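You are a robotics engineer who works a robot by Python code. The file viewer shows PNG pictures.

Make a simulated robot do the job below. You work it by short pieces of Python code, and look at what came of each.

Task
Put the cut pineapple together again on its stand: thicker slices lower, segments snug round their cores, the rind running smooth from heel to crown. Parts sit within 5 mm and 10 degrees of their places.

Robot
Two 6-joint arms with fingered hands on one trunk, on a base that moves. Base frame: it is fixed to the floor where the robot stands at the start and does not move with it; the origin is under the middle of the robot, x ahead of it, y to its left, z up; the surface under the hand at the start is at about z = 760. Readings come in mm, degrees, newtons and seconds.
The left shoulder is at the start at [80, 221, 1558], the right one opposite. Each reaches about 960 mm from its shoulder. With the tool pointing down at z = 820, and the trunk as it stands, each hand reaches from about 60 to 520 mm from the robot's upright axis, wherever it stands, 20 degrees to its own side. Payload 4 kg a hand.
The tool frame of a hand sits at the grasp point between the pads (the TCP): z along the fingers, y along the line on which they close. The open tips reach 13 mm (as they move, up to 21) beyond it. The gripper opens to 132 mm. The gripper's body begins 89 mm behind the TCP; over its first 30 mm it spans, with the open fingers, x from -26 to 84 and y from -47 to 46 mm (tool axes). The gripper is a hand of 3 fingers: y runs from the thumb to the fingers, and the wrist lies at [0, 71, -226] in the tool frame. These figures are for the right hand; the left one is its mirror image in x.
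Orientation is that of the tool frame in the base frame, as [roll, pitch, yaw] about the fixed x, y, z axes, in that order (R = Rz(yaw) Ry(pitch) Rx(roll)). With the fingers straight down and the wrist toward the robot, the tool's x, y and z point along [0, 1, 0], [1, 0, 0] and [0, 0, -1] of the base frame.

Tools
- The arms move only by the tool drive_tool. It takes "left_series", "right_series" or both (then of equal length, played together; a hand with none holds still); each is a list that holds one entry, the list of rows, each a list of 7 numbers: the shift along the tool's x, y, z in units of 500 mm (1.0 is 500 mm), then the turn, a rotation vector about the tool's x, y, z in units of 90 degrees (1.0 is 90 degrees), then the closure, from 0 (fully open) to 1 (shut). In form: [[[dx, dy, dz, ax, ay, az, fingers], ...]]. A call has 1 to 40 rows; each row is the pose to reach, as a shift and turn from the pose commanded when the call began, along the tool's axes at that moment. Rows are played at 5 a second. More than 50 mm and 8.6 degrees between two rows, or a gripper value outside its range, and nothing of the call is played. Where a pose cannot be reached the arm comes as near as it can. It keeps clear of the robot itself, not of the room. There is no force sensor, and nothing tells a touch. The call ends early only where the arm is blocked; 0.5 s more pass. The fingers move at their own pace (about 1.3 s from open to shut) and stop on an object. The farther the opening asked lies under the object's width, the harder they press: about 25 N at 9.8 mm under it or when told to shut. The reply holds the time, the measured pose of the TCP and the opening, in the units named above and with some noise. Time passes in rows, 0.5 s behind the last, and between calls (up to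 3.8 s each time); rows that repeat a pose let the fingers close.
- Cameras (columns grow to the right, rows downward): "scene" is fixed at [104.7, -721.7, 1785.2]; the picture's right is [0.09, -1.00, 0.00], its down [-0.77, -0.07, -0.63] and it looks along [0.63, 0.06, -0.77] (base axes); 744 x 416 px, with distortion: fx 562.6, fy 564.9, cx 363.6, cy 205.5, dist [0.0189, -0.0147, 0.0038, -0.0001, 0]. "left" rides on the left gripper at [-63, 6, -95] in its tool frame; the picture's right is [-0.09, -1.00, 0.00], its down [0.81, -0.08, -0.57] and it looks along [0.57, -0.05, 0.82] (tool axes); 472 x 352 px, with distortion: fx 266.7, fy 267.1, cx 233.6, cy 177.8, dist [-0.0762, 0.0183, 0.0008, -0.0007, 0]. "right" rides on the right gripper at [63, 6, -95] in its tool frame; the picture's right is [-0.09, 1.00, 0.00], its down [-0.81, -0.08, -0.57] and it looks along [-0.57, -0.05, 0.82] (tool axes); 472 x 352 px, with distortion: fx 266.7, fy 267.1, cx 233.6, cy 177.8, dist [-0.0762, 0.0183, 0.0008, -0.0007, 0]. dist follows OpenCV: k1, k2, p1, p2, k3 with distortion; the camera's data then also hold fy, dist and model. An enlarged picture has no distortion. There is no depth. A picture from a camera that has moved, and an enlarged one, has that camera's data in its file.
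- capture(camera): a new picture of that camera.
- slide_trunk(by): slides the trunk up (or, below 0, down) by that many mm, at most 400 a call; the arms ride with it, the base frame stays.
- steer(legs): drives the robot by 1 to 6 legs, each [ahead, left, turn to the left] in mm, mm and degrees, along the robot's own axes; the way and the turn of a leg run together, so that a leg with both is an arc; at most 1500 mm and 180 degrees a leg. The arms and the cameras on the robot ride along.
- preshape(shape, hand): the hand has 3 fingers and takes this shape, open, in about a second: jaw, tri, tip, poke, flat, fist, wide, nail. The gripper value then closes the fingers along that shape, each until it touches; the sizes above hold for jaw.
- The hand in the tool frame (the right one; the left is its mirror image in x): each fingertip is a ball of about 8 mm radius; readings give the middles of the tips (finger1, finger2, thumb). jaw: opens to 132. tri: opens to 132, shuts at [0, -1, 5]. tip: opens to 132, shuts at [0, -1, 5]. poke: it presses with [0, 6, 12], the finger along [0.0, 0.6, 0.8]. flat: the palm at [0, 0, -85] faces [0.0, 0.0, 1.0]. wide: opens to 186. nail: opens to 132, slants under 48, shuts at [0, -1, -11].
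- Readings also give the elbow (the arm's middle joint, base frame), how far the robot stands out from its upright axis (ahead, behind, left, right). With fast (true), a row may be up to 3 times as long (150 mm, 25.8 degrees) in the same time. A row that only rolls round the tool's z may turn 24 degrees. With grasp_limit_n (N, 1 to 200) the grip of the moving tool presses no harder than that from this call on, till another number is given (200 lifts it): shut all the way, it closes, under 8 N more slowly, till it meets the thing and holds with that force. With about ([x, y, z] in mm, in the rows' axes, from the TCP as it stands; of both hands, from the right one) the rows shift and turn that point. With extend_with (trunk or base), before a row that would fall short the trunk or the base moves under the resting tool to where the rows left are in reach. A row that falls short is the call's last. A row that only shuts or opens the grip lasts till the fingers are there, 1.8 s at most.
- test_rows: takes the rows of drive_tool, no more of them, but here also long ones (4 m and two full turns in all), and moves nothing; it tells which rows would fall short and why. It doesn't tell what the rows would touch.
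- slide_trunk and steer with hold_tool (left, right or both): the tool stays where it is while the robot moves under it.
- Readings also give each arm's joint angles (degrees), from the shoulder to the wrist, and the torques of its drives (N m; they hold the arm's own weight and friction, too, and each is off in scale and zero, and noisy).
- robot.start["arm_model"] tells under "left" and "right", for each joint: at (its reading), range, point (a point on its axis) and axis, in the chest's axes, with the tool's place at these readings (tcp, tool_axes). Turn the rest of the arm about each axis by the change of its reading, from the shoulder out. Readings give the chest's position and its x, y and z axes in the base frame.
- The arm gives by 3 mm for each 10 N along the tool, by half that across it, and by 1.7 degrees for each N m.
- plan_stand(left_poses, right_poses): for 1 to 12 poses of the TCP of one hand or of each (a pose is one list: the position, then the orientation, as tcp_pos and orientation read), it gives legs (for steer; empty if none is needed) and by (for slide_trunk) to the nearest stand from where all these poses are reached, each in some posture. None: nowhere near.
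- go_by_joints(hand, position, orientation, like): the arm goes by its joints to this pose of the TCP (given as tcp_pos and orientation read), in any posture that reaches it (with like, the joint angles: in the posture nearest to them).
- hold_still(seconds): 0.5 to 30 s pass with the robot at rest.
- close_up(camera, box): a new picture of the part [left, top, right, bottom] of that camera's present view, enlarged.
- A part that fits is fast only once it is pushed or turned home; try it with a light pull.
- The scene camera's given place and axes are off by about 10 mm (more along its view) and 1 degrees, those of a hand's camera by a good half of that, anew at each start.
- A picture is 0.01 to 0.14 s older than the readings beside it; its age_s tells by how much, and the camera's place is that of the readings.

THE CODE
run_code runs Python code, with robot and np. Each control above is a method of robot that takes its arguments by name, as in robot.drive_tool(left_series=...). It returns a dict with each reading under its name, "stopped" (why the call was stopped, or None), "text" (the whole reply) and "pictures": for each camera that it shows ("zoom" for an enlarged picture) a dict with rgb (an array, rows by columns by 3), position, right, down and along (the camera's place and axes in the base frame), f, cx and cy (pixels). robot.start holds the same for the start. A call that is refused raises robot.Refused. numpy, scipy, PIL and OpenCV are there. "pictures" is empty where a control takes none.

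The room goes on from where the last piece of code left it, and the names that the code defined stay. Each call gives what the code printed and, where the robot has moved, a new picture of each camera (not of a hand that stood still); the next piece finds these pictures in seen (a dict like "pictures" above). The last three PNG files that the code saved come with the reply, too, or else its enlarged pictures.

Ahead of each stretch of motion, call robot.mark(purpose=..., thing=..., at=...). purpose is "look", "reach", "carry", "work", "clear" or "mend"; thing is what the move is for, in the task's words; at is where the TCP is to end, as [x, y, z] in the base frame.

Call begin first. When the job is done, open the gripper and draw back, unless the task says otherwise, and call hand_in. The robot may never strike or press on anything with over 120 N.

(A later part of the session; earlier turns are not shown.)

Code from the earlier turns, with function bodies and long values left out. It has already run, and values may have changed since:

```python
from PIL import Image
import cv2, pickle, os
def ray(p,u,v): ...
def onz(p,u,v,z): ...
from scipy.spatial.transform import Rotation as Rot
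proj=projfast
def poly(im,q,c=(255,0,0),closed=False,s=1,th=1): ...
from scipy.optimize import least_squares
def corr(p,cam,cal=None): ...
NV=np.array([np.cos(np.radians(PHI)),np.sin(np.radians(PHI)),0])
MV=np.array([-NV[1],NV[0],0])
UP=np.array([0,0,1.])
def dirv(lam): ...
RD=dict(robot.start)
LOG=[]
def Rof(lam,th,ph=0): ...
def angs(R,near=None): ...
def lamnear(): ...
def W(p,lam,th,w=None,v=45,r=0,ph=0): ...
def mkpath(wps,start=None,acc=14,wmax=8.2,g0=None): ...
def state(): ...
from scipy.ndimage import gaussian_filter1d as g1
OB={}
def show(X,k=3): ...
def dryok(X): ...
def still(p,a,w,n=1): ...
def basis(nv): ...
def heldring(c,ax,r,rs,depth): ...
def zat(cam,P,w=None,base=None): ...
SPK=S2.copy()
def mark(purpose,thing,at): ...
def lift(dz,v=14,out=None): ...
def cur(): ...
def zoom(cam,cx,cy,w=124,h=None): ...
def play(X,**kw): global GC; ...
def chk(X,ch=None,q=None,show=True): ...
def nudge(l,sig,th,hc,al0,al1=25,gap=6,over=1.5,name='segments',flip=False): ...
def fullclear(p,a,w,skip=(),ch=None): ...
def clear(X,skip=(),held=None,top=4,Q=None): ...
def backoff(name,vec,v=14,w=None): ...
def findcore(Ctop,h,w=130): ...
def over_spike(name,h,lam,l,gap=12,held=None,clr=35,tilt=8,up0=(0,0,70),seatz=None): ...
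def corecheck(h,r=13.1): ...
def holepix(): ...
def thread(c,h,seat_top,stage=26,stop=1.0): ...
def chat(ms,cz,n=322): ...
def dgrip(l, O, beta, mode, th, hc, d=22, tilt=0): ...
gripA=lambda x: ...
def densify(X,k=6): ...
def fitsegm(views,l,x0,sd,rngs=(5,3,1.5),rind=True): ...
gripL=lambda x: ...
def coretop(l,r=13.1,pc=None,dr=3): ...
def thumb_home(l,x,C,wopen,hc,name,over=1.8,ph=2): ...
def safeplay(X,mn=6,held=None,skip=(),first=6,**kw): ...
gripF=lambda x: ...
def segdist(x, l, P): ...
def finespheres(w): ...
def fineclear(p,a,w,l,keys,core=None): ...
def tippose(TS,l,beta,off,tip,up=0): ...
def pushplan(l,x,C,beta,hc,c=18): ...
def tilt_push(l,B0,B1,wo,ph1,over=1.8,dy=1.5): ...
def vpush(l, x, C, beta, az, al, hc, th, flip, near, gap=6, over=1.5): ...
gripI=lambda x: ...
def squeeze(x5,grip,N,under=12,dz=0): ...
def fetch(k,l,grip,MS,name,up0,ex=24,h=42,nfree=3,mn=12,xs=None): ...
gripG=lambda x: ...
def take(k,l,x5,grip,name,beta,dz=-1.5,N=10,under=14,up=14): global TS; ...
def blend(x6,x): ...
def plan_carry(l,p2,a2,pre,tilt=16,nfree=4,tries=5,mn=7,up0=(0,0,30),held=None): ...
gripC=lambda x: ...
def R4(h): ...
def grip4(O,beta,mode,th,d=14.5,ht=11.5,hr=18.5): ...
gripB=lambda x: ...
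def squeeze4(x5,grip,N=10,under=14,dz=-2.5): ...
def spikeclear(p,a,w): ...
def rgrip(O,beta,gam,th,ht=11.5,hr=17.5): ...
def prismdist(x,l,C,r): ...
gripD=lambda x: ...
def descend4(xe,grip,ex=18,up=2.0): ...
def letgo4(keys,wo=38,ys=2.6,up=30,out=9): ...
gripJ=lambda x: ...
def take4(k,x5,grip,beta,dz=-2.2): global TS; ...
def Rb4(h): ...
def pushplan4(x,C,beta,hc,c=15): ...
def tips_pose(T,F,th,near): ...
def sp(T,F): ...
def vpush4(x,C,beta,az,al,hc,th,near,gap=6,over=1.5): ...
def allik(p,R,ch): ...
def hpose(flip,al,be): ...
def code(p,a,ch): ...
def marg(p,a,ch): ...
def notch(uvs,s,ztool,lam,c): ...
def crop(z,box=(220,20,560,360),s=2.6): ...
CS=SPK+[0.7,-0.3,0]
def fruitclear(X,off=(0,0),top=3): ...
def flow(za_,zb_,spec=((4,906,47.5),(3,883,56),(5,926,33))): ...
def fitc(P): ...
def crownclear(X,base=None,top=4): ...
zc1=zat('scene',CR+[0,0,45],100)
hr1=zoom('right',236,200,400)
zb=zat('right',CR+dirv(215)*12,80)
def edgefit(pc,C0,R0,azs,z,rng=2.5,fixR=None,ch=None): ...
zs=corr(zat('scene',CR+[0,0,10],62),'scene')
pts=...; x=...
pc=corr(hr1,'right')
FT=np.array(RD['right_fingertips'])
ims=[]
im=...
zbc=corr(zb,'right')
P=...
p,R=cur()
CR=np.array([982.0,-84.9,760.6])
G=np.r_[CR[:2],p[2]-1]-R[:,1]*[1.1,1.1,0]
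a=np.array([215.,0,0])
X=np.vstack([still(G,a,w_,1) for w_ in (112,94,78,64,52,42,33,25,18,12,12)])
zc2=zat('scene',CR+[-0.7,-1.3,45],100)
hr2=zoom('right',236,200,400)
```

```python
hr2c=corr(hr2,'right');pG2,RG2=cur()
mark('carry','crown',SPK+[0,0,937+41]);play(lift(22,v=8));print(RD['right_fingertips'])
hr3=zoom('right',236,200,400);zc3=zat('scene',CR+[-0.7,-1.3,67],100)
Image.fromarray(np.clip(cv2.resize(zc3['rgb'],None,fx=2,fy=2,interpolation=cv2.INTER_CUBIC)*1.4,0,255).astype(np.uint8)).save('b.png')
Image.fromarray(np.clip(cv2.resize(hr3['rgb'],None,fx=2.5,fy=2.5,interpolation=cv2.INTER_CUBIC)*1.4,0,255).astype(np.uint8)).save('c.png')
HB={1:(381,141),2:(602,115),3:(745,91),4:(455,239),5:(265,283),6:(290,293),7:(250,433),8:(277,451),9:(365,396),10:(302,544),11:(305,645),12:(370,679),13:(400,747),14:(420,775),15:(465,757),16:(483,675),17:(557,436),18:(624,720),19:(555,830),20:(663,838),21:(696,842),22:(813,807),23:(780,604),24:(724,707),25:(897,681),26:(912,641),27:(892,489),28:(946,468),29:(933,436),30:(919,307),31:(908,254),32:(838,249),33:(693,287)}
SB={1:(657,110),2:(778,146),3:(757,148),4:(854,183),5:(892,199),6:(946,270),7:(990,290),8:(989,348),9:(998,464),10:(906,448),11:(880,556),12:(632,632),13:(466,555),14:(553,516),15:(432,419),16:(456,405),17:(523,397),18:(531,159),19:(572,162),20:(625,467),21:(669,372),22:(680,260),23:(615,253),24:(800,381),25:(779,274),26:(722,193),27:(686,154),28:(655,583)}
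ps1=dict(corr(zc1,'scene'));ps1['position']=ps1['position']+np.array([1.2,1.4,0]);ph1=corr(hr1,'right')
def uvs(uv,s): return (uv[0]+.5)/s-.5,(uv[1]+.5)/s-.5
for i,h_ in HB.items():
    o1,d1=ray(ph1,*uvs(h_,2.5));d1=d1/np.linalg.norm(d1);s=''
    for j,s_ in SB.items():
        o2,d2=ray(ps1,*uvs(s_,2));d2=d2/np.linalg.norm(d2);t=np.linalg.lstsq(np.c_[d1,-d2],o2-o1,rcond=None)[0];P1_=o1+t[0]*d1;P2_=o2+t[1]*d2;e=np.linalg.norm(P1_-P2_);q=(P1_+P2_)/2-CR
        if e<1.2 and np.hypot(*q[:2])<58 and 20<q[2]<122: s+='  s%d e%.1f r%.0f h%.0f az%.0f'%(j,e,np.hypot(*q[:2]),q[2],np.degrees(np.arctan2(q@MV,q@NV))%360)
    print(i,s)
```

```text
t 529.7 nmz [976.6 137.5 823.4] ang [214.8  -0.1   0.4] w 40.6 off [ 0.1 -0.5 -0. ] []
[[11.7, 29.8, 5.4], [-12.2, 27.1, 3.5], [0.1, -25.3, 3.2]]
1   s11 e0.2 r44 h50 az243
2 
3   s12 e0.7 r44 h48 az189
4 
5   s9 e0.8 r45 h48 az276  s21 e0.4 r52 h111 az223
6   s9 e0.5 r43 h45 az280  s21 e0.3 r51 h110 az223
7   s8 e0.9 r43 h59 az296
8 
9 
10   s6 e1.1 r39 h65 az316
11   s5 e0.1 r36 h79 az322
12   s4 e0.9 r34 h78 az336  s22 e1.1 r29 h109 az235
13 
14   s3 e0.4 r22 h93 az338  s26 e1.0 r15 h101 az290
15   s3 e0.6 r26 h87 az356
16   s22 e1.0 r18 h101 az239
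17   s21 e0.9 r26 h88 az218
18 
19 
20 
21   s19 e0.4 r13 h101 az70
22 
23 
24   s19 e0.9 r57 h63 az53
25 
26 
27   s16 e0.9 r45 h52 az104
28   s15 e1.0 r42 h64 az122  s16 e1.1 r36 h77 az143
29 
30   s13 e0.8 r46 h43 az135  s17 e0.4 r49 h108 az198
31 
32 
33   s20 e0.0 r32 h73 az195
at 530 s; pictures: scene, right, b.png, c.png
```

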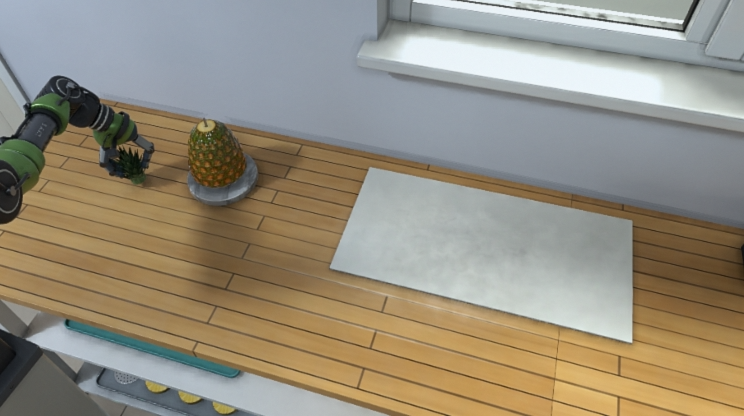

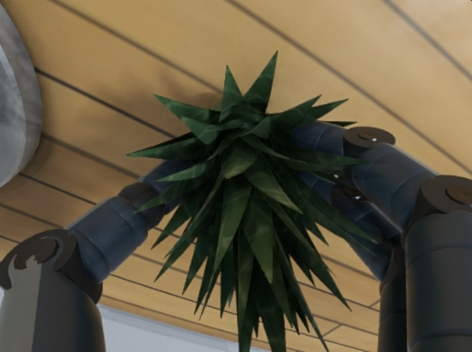

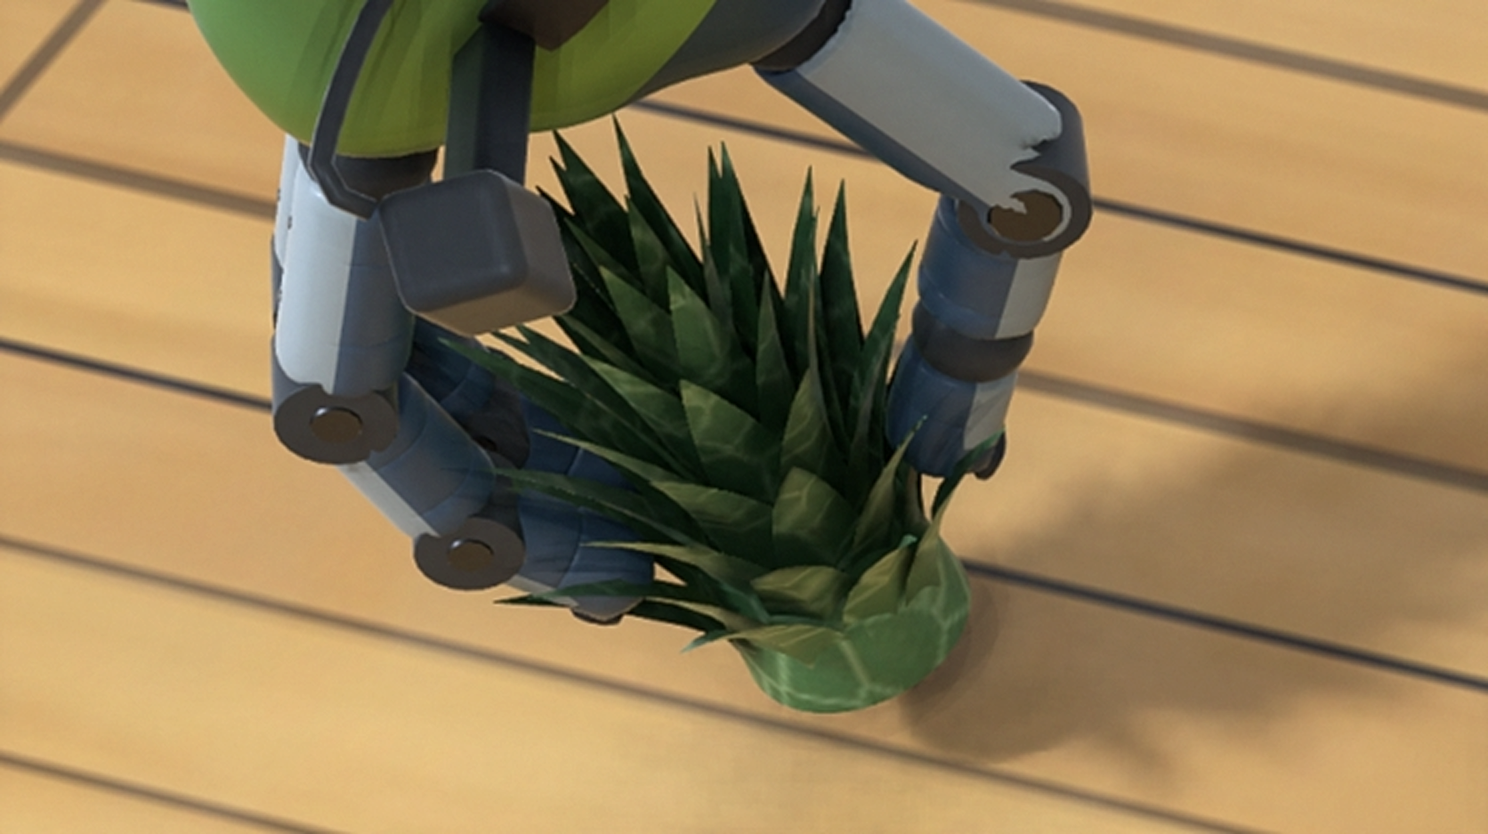

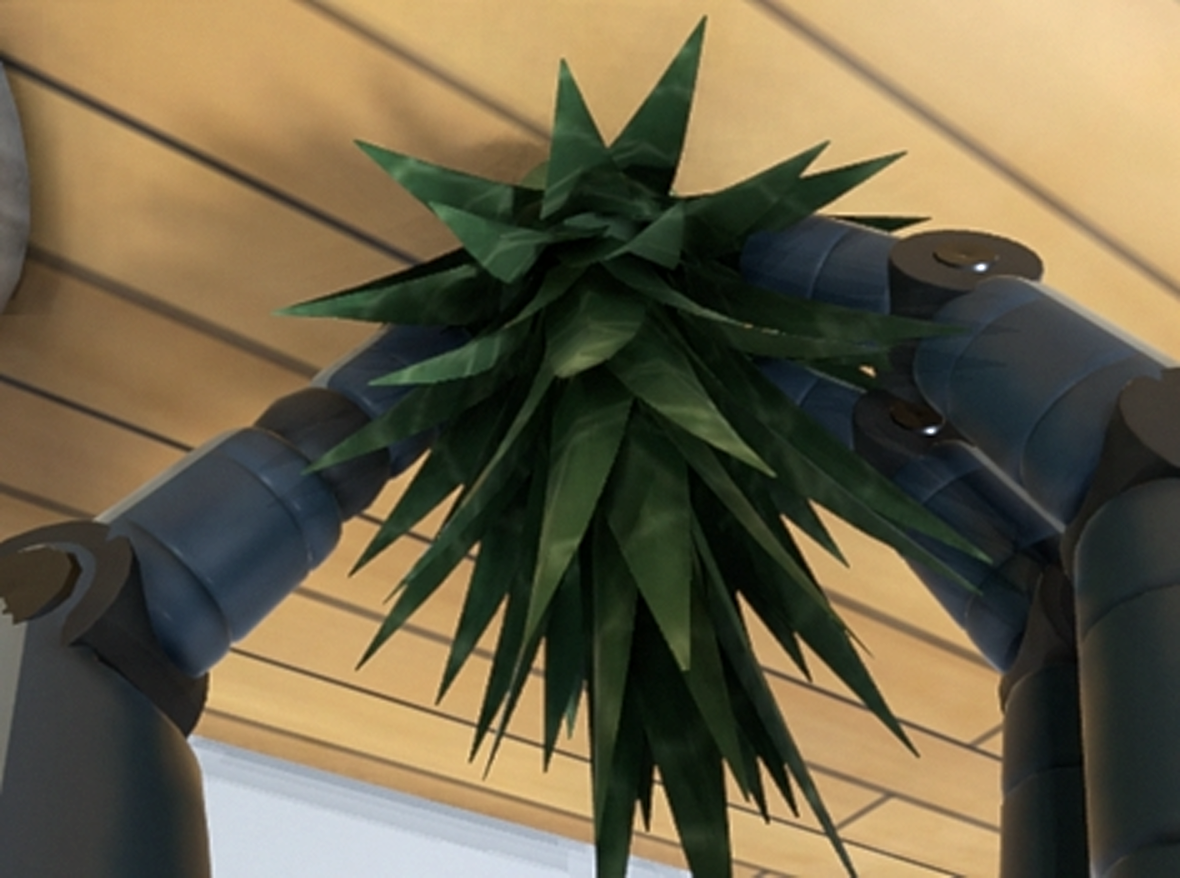

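```python
PAIR={(1,11):((355,140),(910,535)),(3,12):((706,15),(681,651)),(6,9):((275,313),(1003,432)),(10,6):((350,576),(917,241)),(11,5):((356,669),(843,179)),(12,4):((439,704),(810,167)),(13,2):((471,764),(723,141)),(14,3):((484,779),(710,145)),(16,22):((527,648),(669,269)),(17,21):((565,375),(680,378)),(33,20):((681,205),(648,482)),(18,23):((686,671),(603,267)),(30,13):((932,218),(495,602)),(32,14):((828,141),(585,544)),(23,17):((775,476),(535,431))}
ps3=corr(zc3,'scene');ps1=corr(zc1,'scene');ph3=corr(hr3,'right');p3_,R3_=cur();keys=list(PAIR)
def trip(h_,s_):
    o1,d1=ray(ph1,*uvs(h_,2.5));o2,d2=ray(ps1,*uvs(s_,2));t=np.linalg.lstsq(np.c_[d1,-d2],o2-o1,rcond=None)[0];return o1+t[0]*d1
P0=np.array([trip(HB[i],SB[j]) for i,j in keys])
O=[np.array([uvs(x,s) for x in L]) for L,s in (([HB[i] for i,j in keys],2.5),([SB[j] for i,j in keys],2),([PAIR[k][0] for k in keys],2.5),([PAIR[k][1] for k in keys],2))]
CRh=np.array([982.9,-84.6,760.6]);CRs=np.array([980.8,-86.4,760.6])
def res(x):
    P=x[12:].reshape(-1,3);Rm=Rot.from_rotvec(np.radians(x[:3])).as_matrix();Pa=(P-CRh)@Rm.T+CRh+x[3:6];so=x[6:9];sd=x[9:12]
    r=[(proj(ph1,P)-O[0])/0.6,(proj(ps1,P+so)-O[1])/0.8,(proj(ph3,Pa)-O[2])/0.6,(proj(ps3,Pa+so+sd)-O[3])/0.8]
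    return np.r_[np.hstack(r).ravel(),so/1.5,sd/0.6]
s=least_squares(res,np.r_[0,0,10,0,0,22,np.zeros(6),P0.ravel()],loss='soft_l1',f_scale=1.5);x=s.x
print(x[:12].round(2));print(np.round(np.abs(s.fun[:-6]).reshape(len(keys),8).max(1),1))
Rm=Rot.from_rotvec(np.radians(x[:3])).as_matrix();axw=Rm@UP;print('tilt',np.degrees(np.arccos(axw[2])),'axis tool',np.round(R3_.T@axw,3))
print('bottom (hand-based)',R3_.T@(CRh+x[3:6]-p3_),'(scene-based)',R3_.T@(Rm@(CRs-x[6:9]-CRh)+CRh+x[3:6]-p3_))
TIPS=x[12:].reshape(-1,3)-CRh
```

```text
[-3.9 -3.2  9.  -0.9 -3.9 22.9 -0.7 -1.4 -1.7  0.4  1.2  0.5]
[ 4.5  1.1  3.9  5.7  9.3  3.8 11.7  6.7  3.4  1.5  1.3  3.2  2.4  3.5 63. ]
tilt 5.0032946845130475 axis tool [ 0.   0.1 -1. ]
bottom (hand-based) [ 0.8 -1.  39.9] (scene-based) [ 2.3 -1.  38.3]
at 530 s; pictures: none, as the robot has not moved
```

```python
def solve(keys_):
    global keys,O
    keys=keys_;P0=np.array([trip(HB[i],SB[j]) for i,j in keys])
    O=[np.array([uvs(x,s) for x in L]) for L,s in (([HB[i] for i,j in keys],2.5),([SB[j] for i,j in keys],2),([PAIR[k][0] for k in keys],2.5),([PAIR[k][1] for k in keys],2))]
    s=least_squares(res,np.r_[-4,-3,9,0,0,22,np.zeros(6),P0.ravel()],loss='soft_l1',f_scale=1.5);x=s.x
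    print(x[:12].round(2).tolist());print({k:round(float(v),1) for k,v in zip(keys,np.abs(s.fun[:-6]).reshape(len(keys),8).max(1))})
    Rm=Rot.from_rotvec(np.radians(x[:3])).as_matrix();axw=Rm@UP;ax=R3_.T@axw;print('tilt %.1f'%np.degrees(np.arccos(axw[2])),'axis tool',ax.round(3).tolist())
    bh=R3_.T@(CRh+x[3:6]-p3_);bs=R3_.T@(Rm@(CRs-x[6:9]-CRh)+CRh+x[3:6]-p3_);print('bottom hand',bh,'scene',bs);return x,Rm,ax,bh,bs
x,Rm,ax,bh,bs=solve([k for k in PAIR if k!=(23,17)])
x,Rm,ax,bh,bs=solve([k for k in PAIR if k not in((23,17),(13,2),(11,5),(14,3))])
print((x[12:].reshape(-1,3)-CRh).round(0).tolist())
```

```text
[-3.28, -3.16, 9.6, -1.14, -2.89, 22.96, -0.65, -1.39, -1.59, 0.34, 1.21, 0.53]
{(1, 11): 3.2, (3, 12): 1.4, (6, 9): 5.2, (10, 6): 3.2, (11, 5): 8.0, (12, 4): 2.7, (13, 2): 11.9, (14, 3): 6.4, (16, 22): 3.8, (17, 21): 1.1, (33, 20): 1.1, (18, 23): 3.3, (30, 13): 3.7, (32, 14): 3.7}
tilt 4.5 axis tool [0.038, 0.065, -0.997]
bottom hand [ 0.6  0.1 39.9] scene [ 2.2  0.1 38.3]
[-3.27, -3.15, 9.68, -1.04, -2.75, 22.95, -0.77, -1.56, -1.96, 0.32, 0.99, 0.44]
{(1, 11): 3.5, (3, 12): 0.3, (6, 9): 5.0, (10, 6): 2.8, (12, 4): 2.3, (16, 22): 1.9, (17, 21): 1.0, (33, 20): 1.3, (18, 23): 1.6, (30, 13): 3.3, (32, 14): 2.0}
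tilt 4.5 axis tool [0.038, 0.064, -0.997]
bottom hand [ 0.5  0.2 39.9] scene [ 1.9  0.3 38. ]
[[-30.0, -33.0, 52.0], [-46.0, 2.0, 50.0], [-6.0, -43.0, 48.0], [20.0, -33.0, 66.0], [26.0, -20.0, 79.0], [-14.0, -13.0, 102.0], [-27.0, -12.0, 91.0], [-35.0, -3.0, 77.0], [-13.0, -3.0, 103.0], [-26.0, 37.0, 45.0], [-39.0, 10.0, 70.0]]
at 530 s; pictures: none, as the robot has not moved
```

```python
AXC=ax/np.linalg.norm(ax);BT=np.array([1.2,0.3,39.4]);OB.pop('crown',None)
s=least_squares(lambda v:(Rof(215,*v)@AXC)[:2],[0,0]);aC=np.r_[215,s.x];print(aC)
held=np.vstack([heldring(BT+AXC*7,AXC,12,7,0),np.r_[BT+AXC*62,48][None]])
p1=CS*[1,1,0]+UP*(962+13)-Rof(*aC)@BT
p,R=cur()
X=mkpath([W(np.r_[p[:2],p1[2]+30]+(p1-p)*[.12,.12,0],215,*(aC[1:]*0.7),v=34,r=110),W(p1+[0,0,26],215,aC[1],ph=aC[2],v=30,r=24),W(p1,215,aC[1],ph=aC[2],v=9)],acc=9) if False else None
X=mkpath([W(np.r_[p[:2],p1[2]+22]+(p1-p)*[.12,.12,0],215,aC[1]*.7,ph=aC[2]*.7,v=34,r=110),W(p1+[0,0,22],215,aC[1],ph=aC[2],v=30,r=20),W(p1,215,aC[1],ph=aC[2],v=9)],acc=9)
Q,M,E=chk(X);c=clear(densify(X),held=held,top=6);show(X,2)
```

```text
[215.   -2.2  -3.7]
plan rows 15 margins [ 17.  71.  42. 123.  18.  36.] err 0.0 elbow 63 lowz 831
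   clear spike:12@90/37 table:20@0/35 cap:38@90/29 stack3:56@90/29 stack:72@12/16 stack2:76@19/16
   977,137,831 215/-0/0 | 979,132,871 215/-0/-0 | 981,125,937 215/-1/-1 | 989,105,998 215/-1/-2 | 1007,59,1033 215/-2/-3 | 1029,4,1036 215/-2/-3 | 1048,-45,1033 215/-2/-4 | 1050,-52,1014 215/-2/-4
at 530 s; pictures: none, as the robot has not moved
```

```python
mark('carry','crown',p1-[0,0,975-936.7]);safeplay(X,mn=8,held=held);print(RD['right_fingertips'])
p,R=cur();bot=p+R@BT;axw=R@AXC;print('model bottom - spike',bot-CS*[1,1,0],'axis',axw.round(3).tolist())
zs=corr(zat('scene',CS*[1,1,0]+UP*975,62),'scene');im=cv2.resize(zs['rgb'],None,fx=2,fy=2,interpolation=cv2.INTER_CUBIC);im=np.clip(im*1.3,0,255).astype(np.uint8);im0=im.copy()
poly(im,proj(zs,[bot+dirv(a_)*18.8 for a_ in range(0,361,10)]),(255,0,255),s=2);poly(im,proj(zs,[CS*[1,1,0]+UP*936.7,CS*[1,1,0]+UP*bot[2]]),(0,0,255),s=2);poly(im,proj(zs,[bot,bot+axw*110]),(255,0,0),s=2)
Image.fromarray(np.hstack([im0[:,380:1120],im[:,380:1120]])).save('a.png')
hr4=zoom('right',236,200,400);Image.fromarray(np.clip(cv2.resize(hr4['rgb'],None,fx=2.5,fy=2.5,interpolation=cv2.INTER_CUBIC)*1.4,0,255).astype(np.uint8)).save('c.png')
```

```text
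plan rows 15 margins [ 17.  71.  42. 123.  18.  36.] err 0.0 elbow 63 lowz 831
   clear spike:12@84/37 table:27@0/35 cap:38@84/29 stack3:56@84/29 stack:72@6/16
   clear spike:39@13/12
t 533.3 nmz [1049.8  -53.  1013.5] ang [215.1  -2.2  -3.9] w 40.1 off [-0.8 -1.  -0.7] []
[[11.4, 29.2, 5.6], [-12.2, 27.1, 3.5], [0.1, -25.3, 3.2]]
model bottom - spike [ -0.8  -0.9 974.3] axis [0.001, -0.003, 1.0]
at 533 s; pictures: scene, right, a.png, c.png
```

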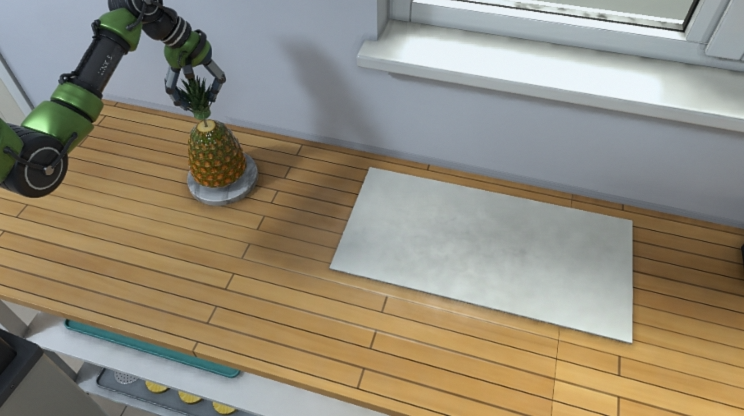

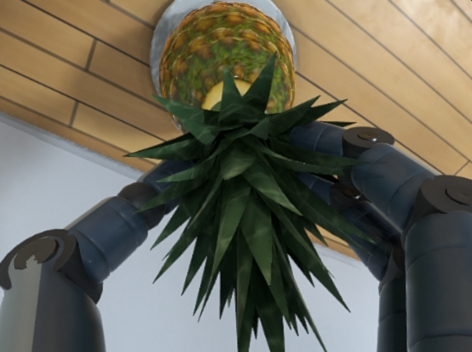

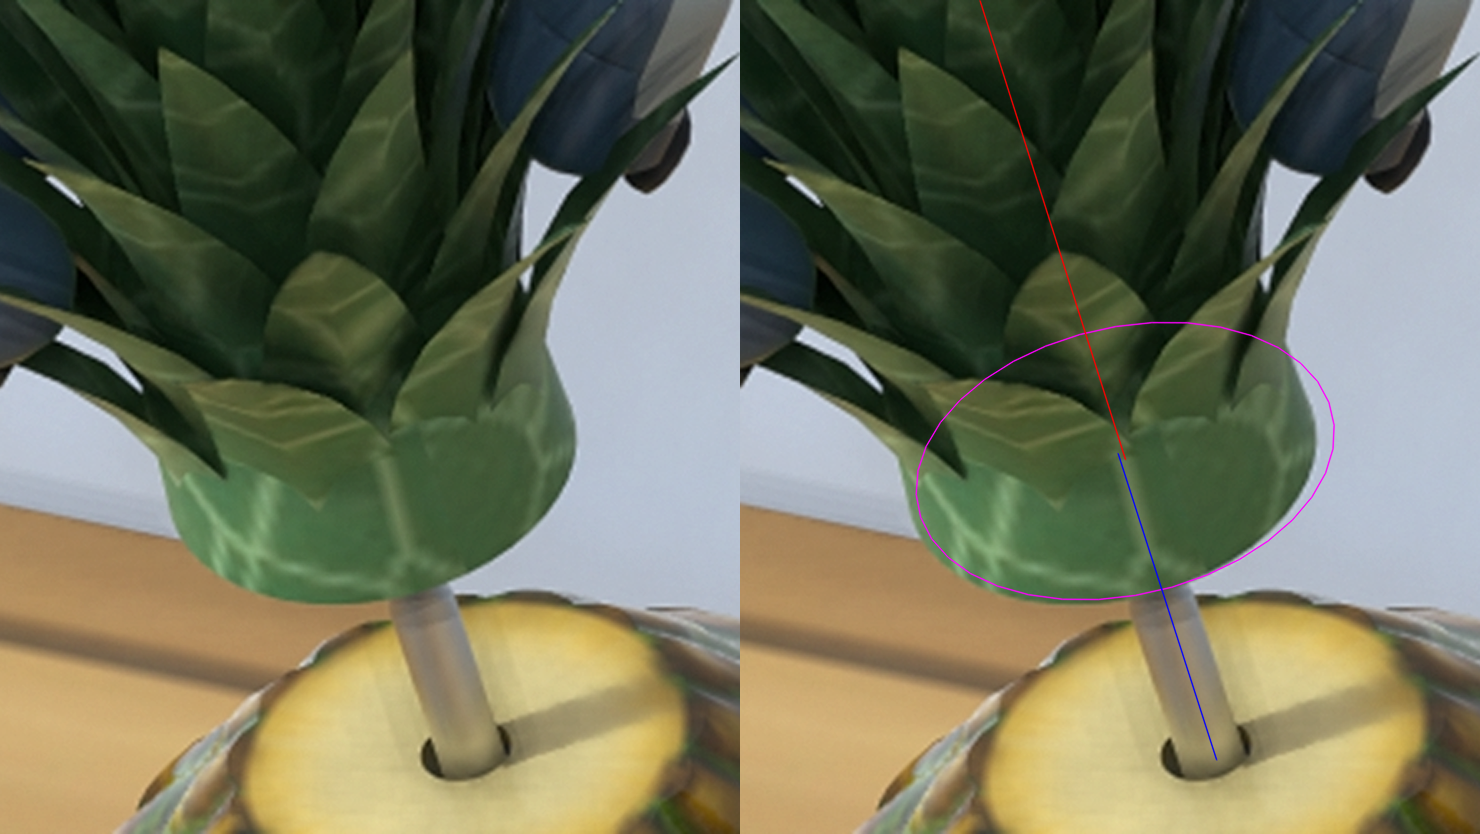

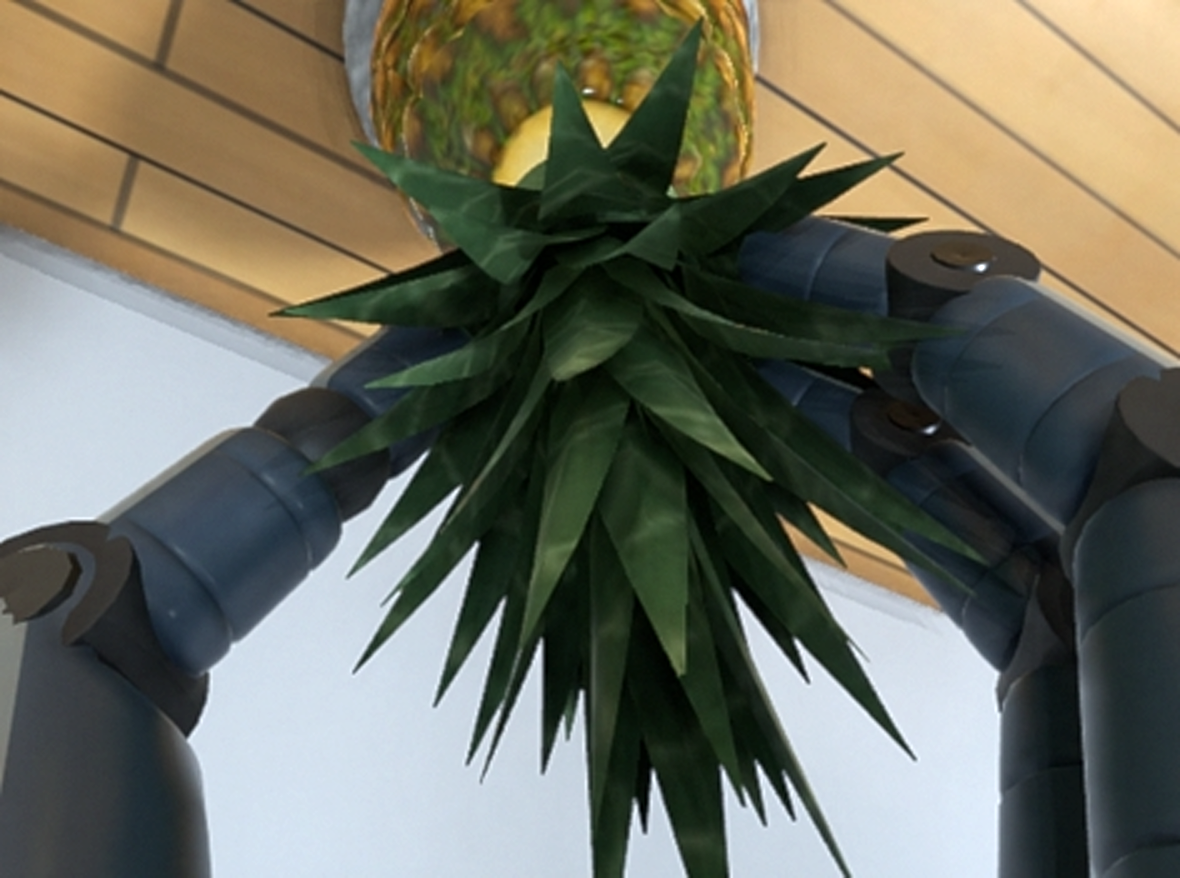

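```python
def tipshift(za_,zb_,pts=((355,141),(700,20),(563,61),(350,576),(913,757),(905,153))):
    out=[];A_=za_['rgb'];B_=zb_['rgb']
    for u_,v_ in pts:
        x_,y_=int(u_/2.5),int(v_/2.5);out.append((x_,y_))
    ga=cv2.cvtColor(A_,cv2.COLOR_RGB2GRAY).astype(np.float32);gb=cv2.cvtColor(B_,cv2.COLOR_RGB2GRAY).astype(np.float32);res_=[]
    for (x_,y_) in ((230,105),(235,150),(250,230),(200,125),(275,200)):
        T=cv2.resize(ga[y_-18:y_+18,x_-18:x_+18],None,fx=4,fy=4,interpolation=cv2.INTER_CUBIC);S=cv2.resize(gb[y_-30:y_+30,x_-30:x_+30],None,fx=4,fy=4,interpolation=cv2.INTER_CUBIC)
        _,mx,_,loc=cv2.minMaxLoc(cv2.matchTemplate(S,T,cv2.TM_CCOEFF_NORMED));res_.append(((loc[0]-48)/4,(loc[1]-48)/4,round(mx,2)))
    return res_
p,R=cur();a=angs(R,lamnear());c=np.array([1.4,-0.1,0])
play(mkpath([W(p+c-[0,0,7],*a[:2],ph=a[2],v=5,r=3),W(p+c-[0,0,22],*a[:2],ph=a[2],v=4.5)]));print(RD['right_fingertips'])
hr5=zoom('right',236,200,400);print(tipshift(hr4,hr5))
p,R=cur();bot=p+R@BT;axw=R@AXC;print('model bottom - spike',bot-CS*[1,1,0])
zs=corr(zat('scene',CS*[1,1,0]+UP*955,62),'scene');im=cv2.resize(zs['rgb'],None,fx=2,fy=2,interpolation=cv2.INTER_CUBIC);im=np.clip(im*1.3,0,255).astype(np.uint8);im0=im.copy()
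poly(im,proj(zs,[bot+dirv(a_)*18.8 for a_ in range(0,361,10)]),(255,0,255),s=2);poly(im,proj(zs,[CS*[1,1,0]+UP*936.7,CS*[1,1,0]+UP*bot[2]]),(0,0,255),s=2)
Image.fromarray(np.hstack([im0[:,380:1120],im[:,380:1120]])).save('a.png')
```

```text
t 534.8 nmz [1051.5  -52.6  991.7] ang [215.   -2.2  -3.9] w 39.9 off [0.3 0.1 0.2] []
[[11.4, 29.2, 5.6], [-12.2, 27.1, 3.5], [0.1, -25.3, 3.2]]
[(-0.25, 0.25, 0.95), (-0.25, 2.5, 0.98), (0.0, 2.25, 0.99), (-0.25, 0.5, 0.97), (0.25, 2.5, 0.98)]
model bottom - spike [  0.9  -0.9 952.5]
at 535 s; pictures: scene, right, a.png
```

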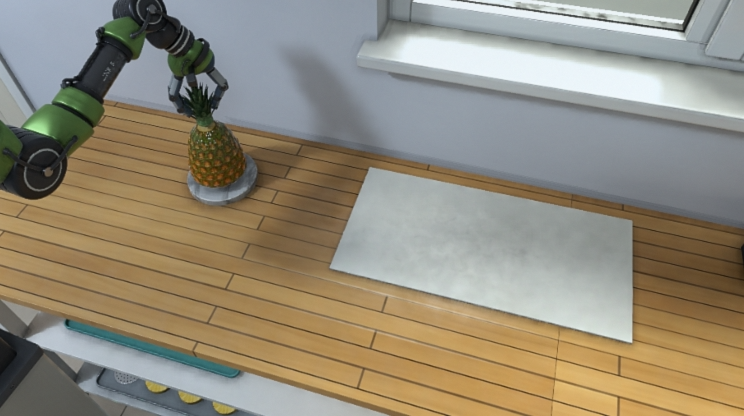

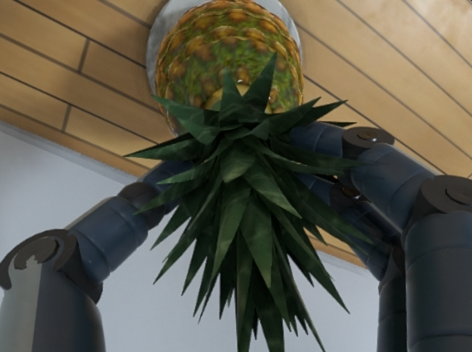

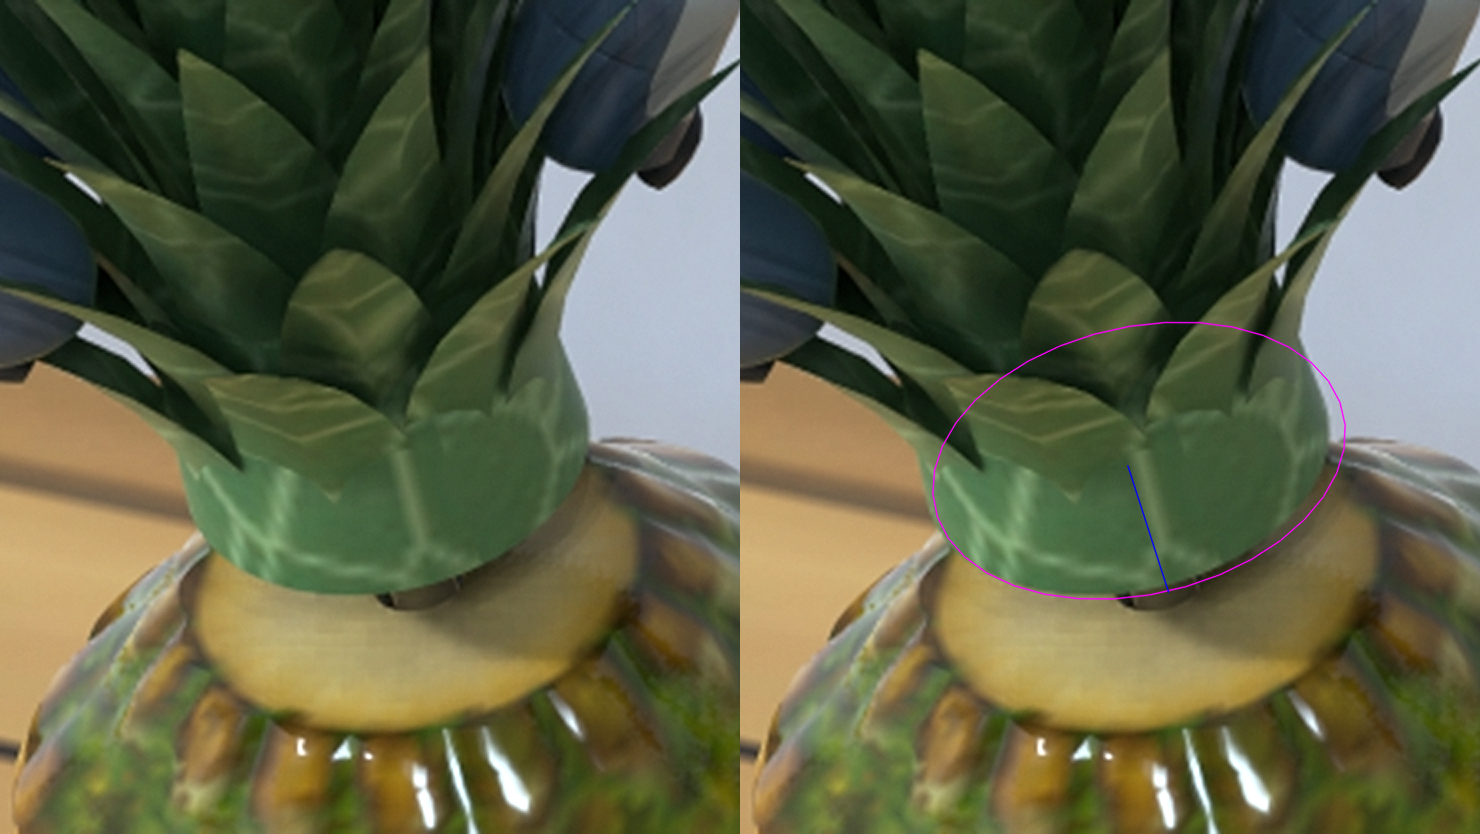

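```python
p,R=cur();a=angs(R,lamnear());dz=bot[2]-936.9
play(mkpath([W(p-[0,0,dz-4],*a[:2],ph=a[2],v=6),W(p-[0,0,dz],*a[:2],ph=a[2],v=2.5)],acc=5));print(RD['right_fingertips'],RD['right_joint torques'],LOG[-2]['right_joint torques'])
hr6=zoom('right',236,200,400);print(tipshift(hr5,hr6))
p,R=cur();bot=p+R@BT;axw=R@AXC;print('model bottom - spike',bot-CS*[1,1,0])
zs=corr(zat('scene',CS*[1,1,0]+UP*945,62),'scene');im=cv2.resize(zs['rgb'],None,fx=2,fy=2,interpolation=cv2.INTER_CUBIC);im=np.clip(im*1.3,0,255).astype(np.uint8);im0=im.copy()
poly(im,proj(zs,[CS*[1,1,0]+UP*936.7+dirv(a_)*18.8 for a_ in range(0,361,10)]),(255,0,255),s=2)
Image.fromarray(np.hstack([im0[:,380:1120],im[:,380:1120]])).save('a.png')
```

```text
t 535.8 nmz [1051.7  -52.6  977. ] ang [215.   -2.2  -3.9] w 39.9 off [ 0.2 -0.   0.9] []
[[11.4, 29.2, 5.6], [-12.2, 27.1, 3.5], [0.1, -25.3, 3.2]] [-1.23, 12.41, -0.98, 6.56, -0.18, 0.65, 0.33] [-0.77, 12.15, -1.17, 6.38, -0.21, 0.39, 0.23]
[(0.0, 0.5, 0.93), (0.75, 2.75, 0.97), (1.75, 2.75, 0.99), (0.0, 1.0, 0.95), (1.75, 2.75, 0.99)]
model bottom - spike [  1.   -0.9 937.8]
at 536 s; pictures: scene, right, a.png
```

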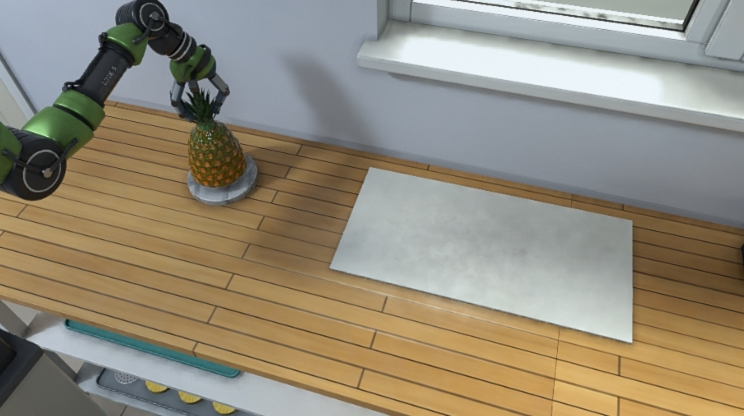

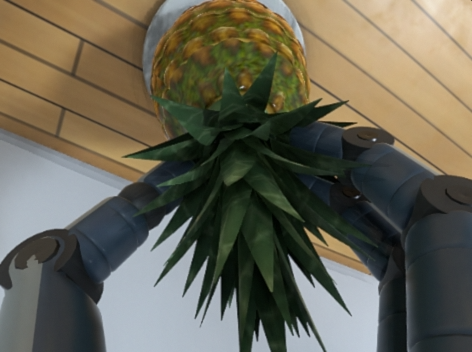

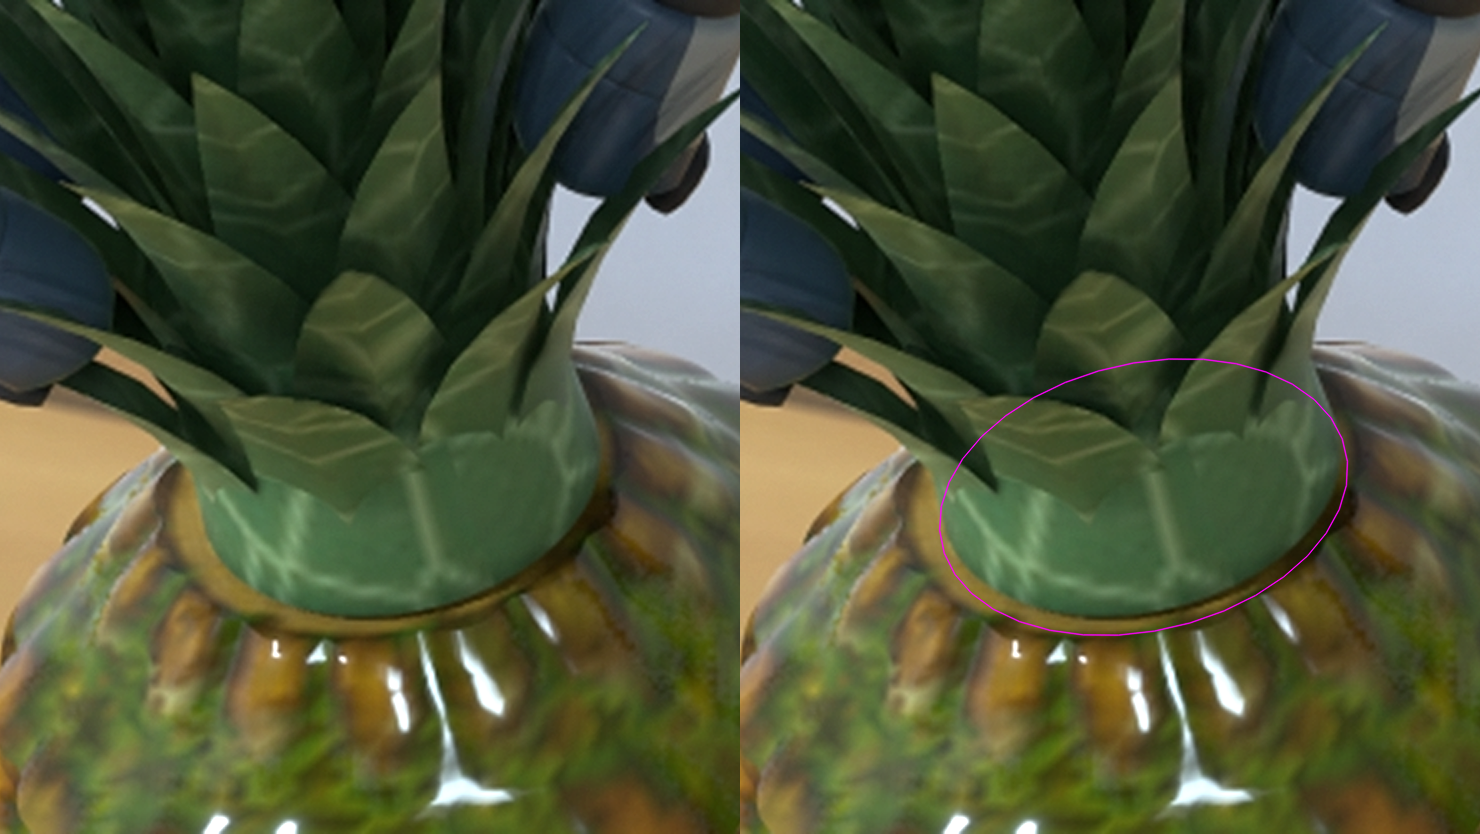

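```python
p,R=cur();a=np.array(angs(R,lamnear()));pe=CS*[1,1,0]+dirv(196)*175+UP*1030;base=CS*[1,1,0]+UP*936.7
p1_=p-[0,0,0.8]
X0=np.vstack([still(p1_,a,w_,1) for w_ in (50,70,92,114,132)])
X1=mkpath([W(p+[0,0,42]+dirv(215)*22,215,0,v=20,r=30),W(pe,200,0,v=34)],start=np.r_[p1_,a],g0=0,acc=9)
X=np.vstack([X0,X1]);Q,M,E=chk(X);D_=densify(X1)[7:]
c1=crownclear(D_,base);c2=fruitclear(D_);c3=clear(X1,Q=Q[5:],skip=('spike',));assert E.max()<1 and c1>2 and c2>10 and dryok(X)
mark('clear','crown',pe);play(X)
zs=corr(zat('scene',CS*[1,1,0]+UP*915,230),'scene');Image.fromarray(np.clip(cv2.resize(zs['rgb'],None,fx=2,fy=2,interpolation=cv2.INTER_CUBIC)*1.2,0,255).astype(np.uint8)).save('a.png')
zr=corr(zat('right',CS*[1,1,0]+UP*880,190),'right');Image.fromarray(np.clip(cv2.resize(zr['rgb'],None,fx=2.5,fy=2.5,interpolation=cv2.INTER_CUBIC)[::-1,::-1]*1.3,0,255).astype(np.uint8)).save('b.png')
```

```text
plan rows 15 margins [  8.  59.  22. 132.  23.  37.] err 0.0 elbow 60 lowz 976
   crown [(8, (4.0, 1)), (2, (4.1, 0)), (9, (4.7, 0)), (3, (5.0, 0))]
   fruit [(12, (58.1, 0)), (6, (59.6, 0)), (0, (60.3, 0))]
   clear cap:47@0/12 stack3:53@0/12 stack2:71@0/12 stack:95@0/12
t 541.7 nmz [ 879.6  -98.9 1029.9] ang [199.9  -0.1   0.1] w 132.0 off [ 1.3  0.1 -0.1] []
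at 542 s; pictures: scene, right, a.png, b.png
```

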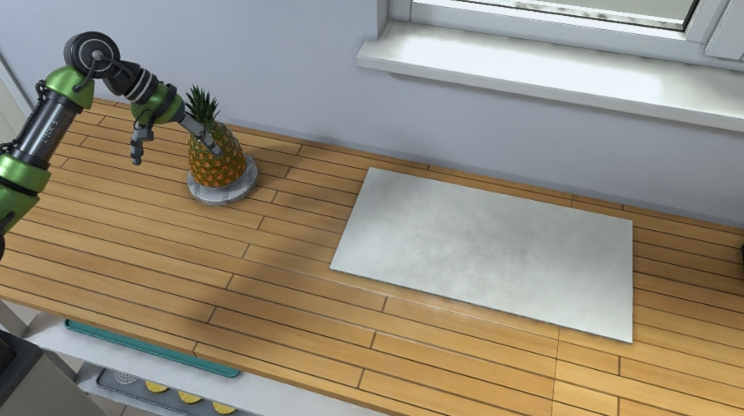

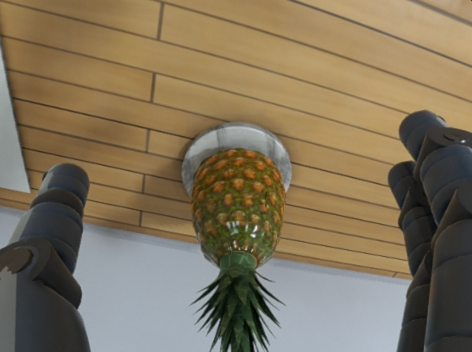

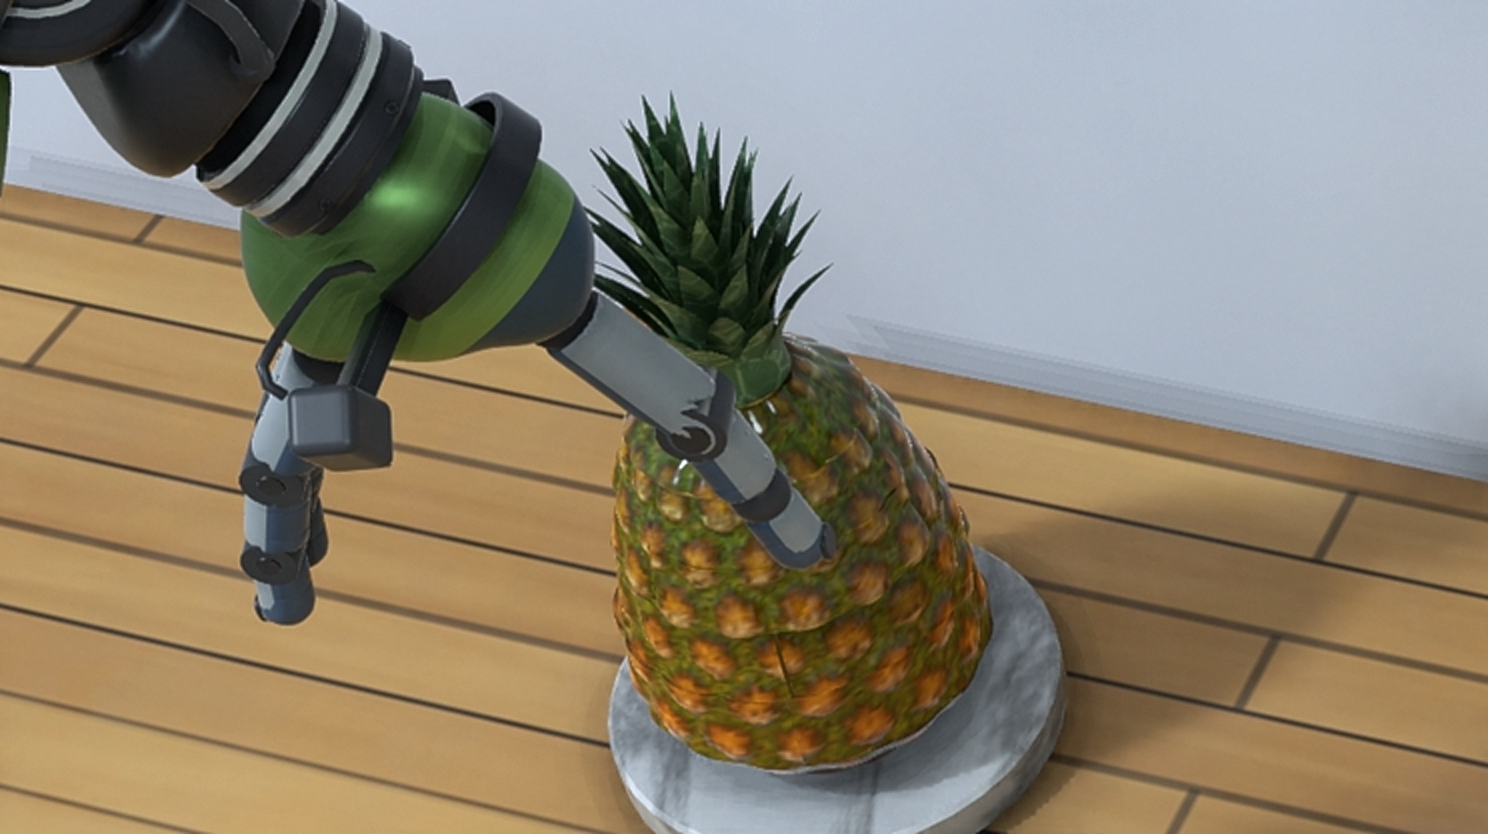

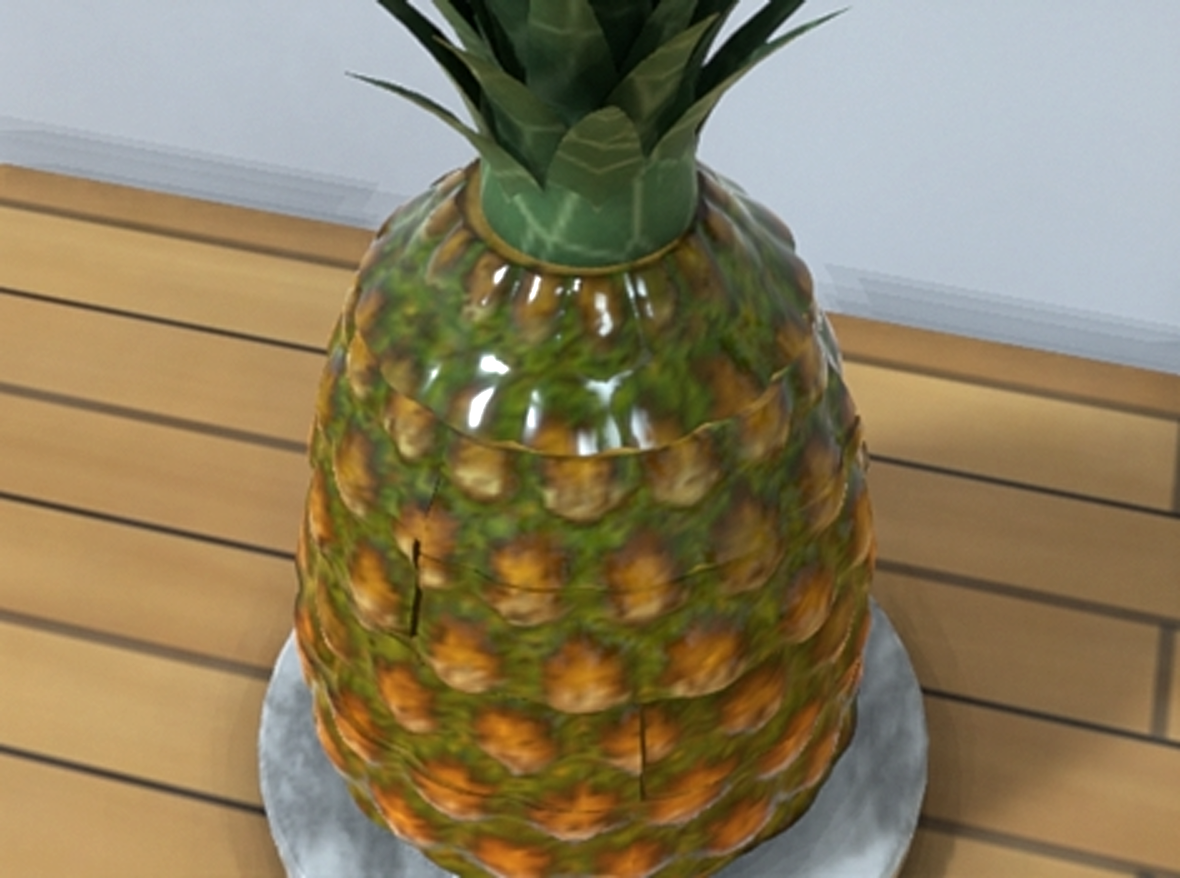

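```python
C0=CS*[1,1,0];ims=[]
for cam,w_,flip in (('right',150,True),('scene',150,False)):
    z_=corr(zat(cam,C0+UP*(905 if cam=='right' else 905),w_),cam);s=2.4 if cam=='right' else 2
    im=np.clip(cv2.resize(z_['rgb'],None,fx=s,fy=s,interpolation=cv2.INTER_CUBIC)*1.25,0,255).astype(np.uint8)
    v=C0-z_['position'];a0=np.degrees(np.arctan2(v@MV,v@NV))+180
    for zz,rr in ((840.3,63),(869.8,57.2),(895.5,52.2),(917.6,41),(936.7,18.8)): poly(im,proj(z_,[C0+UP*zz+dirv(a_)*rr for a_ in np.linspace(a0-100,a0+100,60)]),(255,0,255),s=s)
    poly(im,proj(z_,[C0+UP*936.7,C0+UP*1050]),(255,0,0),s=s)
    Image.fromarray(im[::-1,::-1] if flip else im).save('a.png' if flip else 'b.png')
z_=zat('right',C0+UP*945,80);Image.fromarray(np.clip(cv2.resize(z_['rgb'],None,fx=2,fy=2,interpolation=cv2.INTER_CUBIC)[::-1,::-1]*1.3,0,255).astype(np.uint8)).save('c.png')
state()
```

```text
t 541.7 tcp [ 834.4 -295.3 1029.9] nm [879.6 -98.9] ang [199.9  -0.1   0.1] w 132.0 q [ 100.   -7.  124.  -32.  -92. -133.] chest [ 325.1  -11.9 1509.8] stopped None
at 542 s; pictures: a.png, b.png, c.png
```

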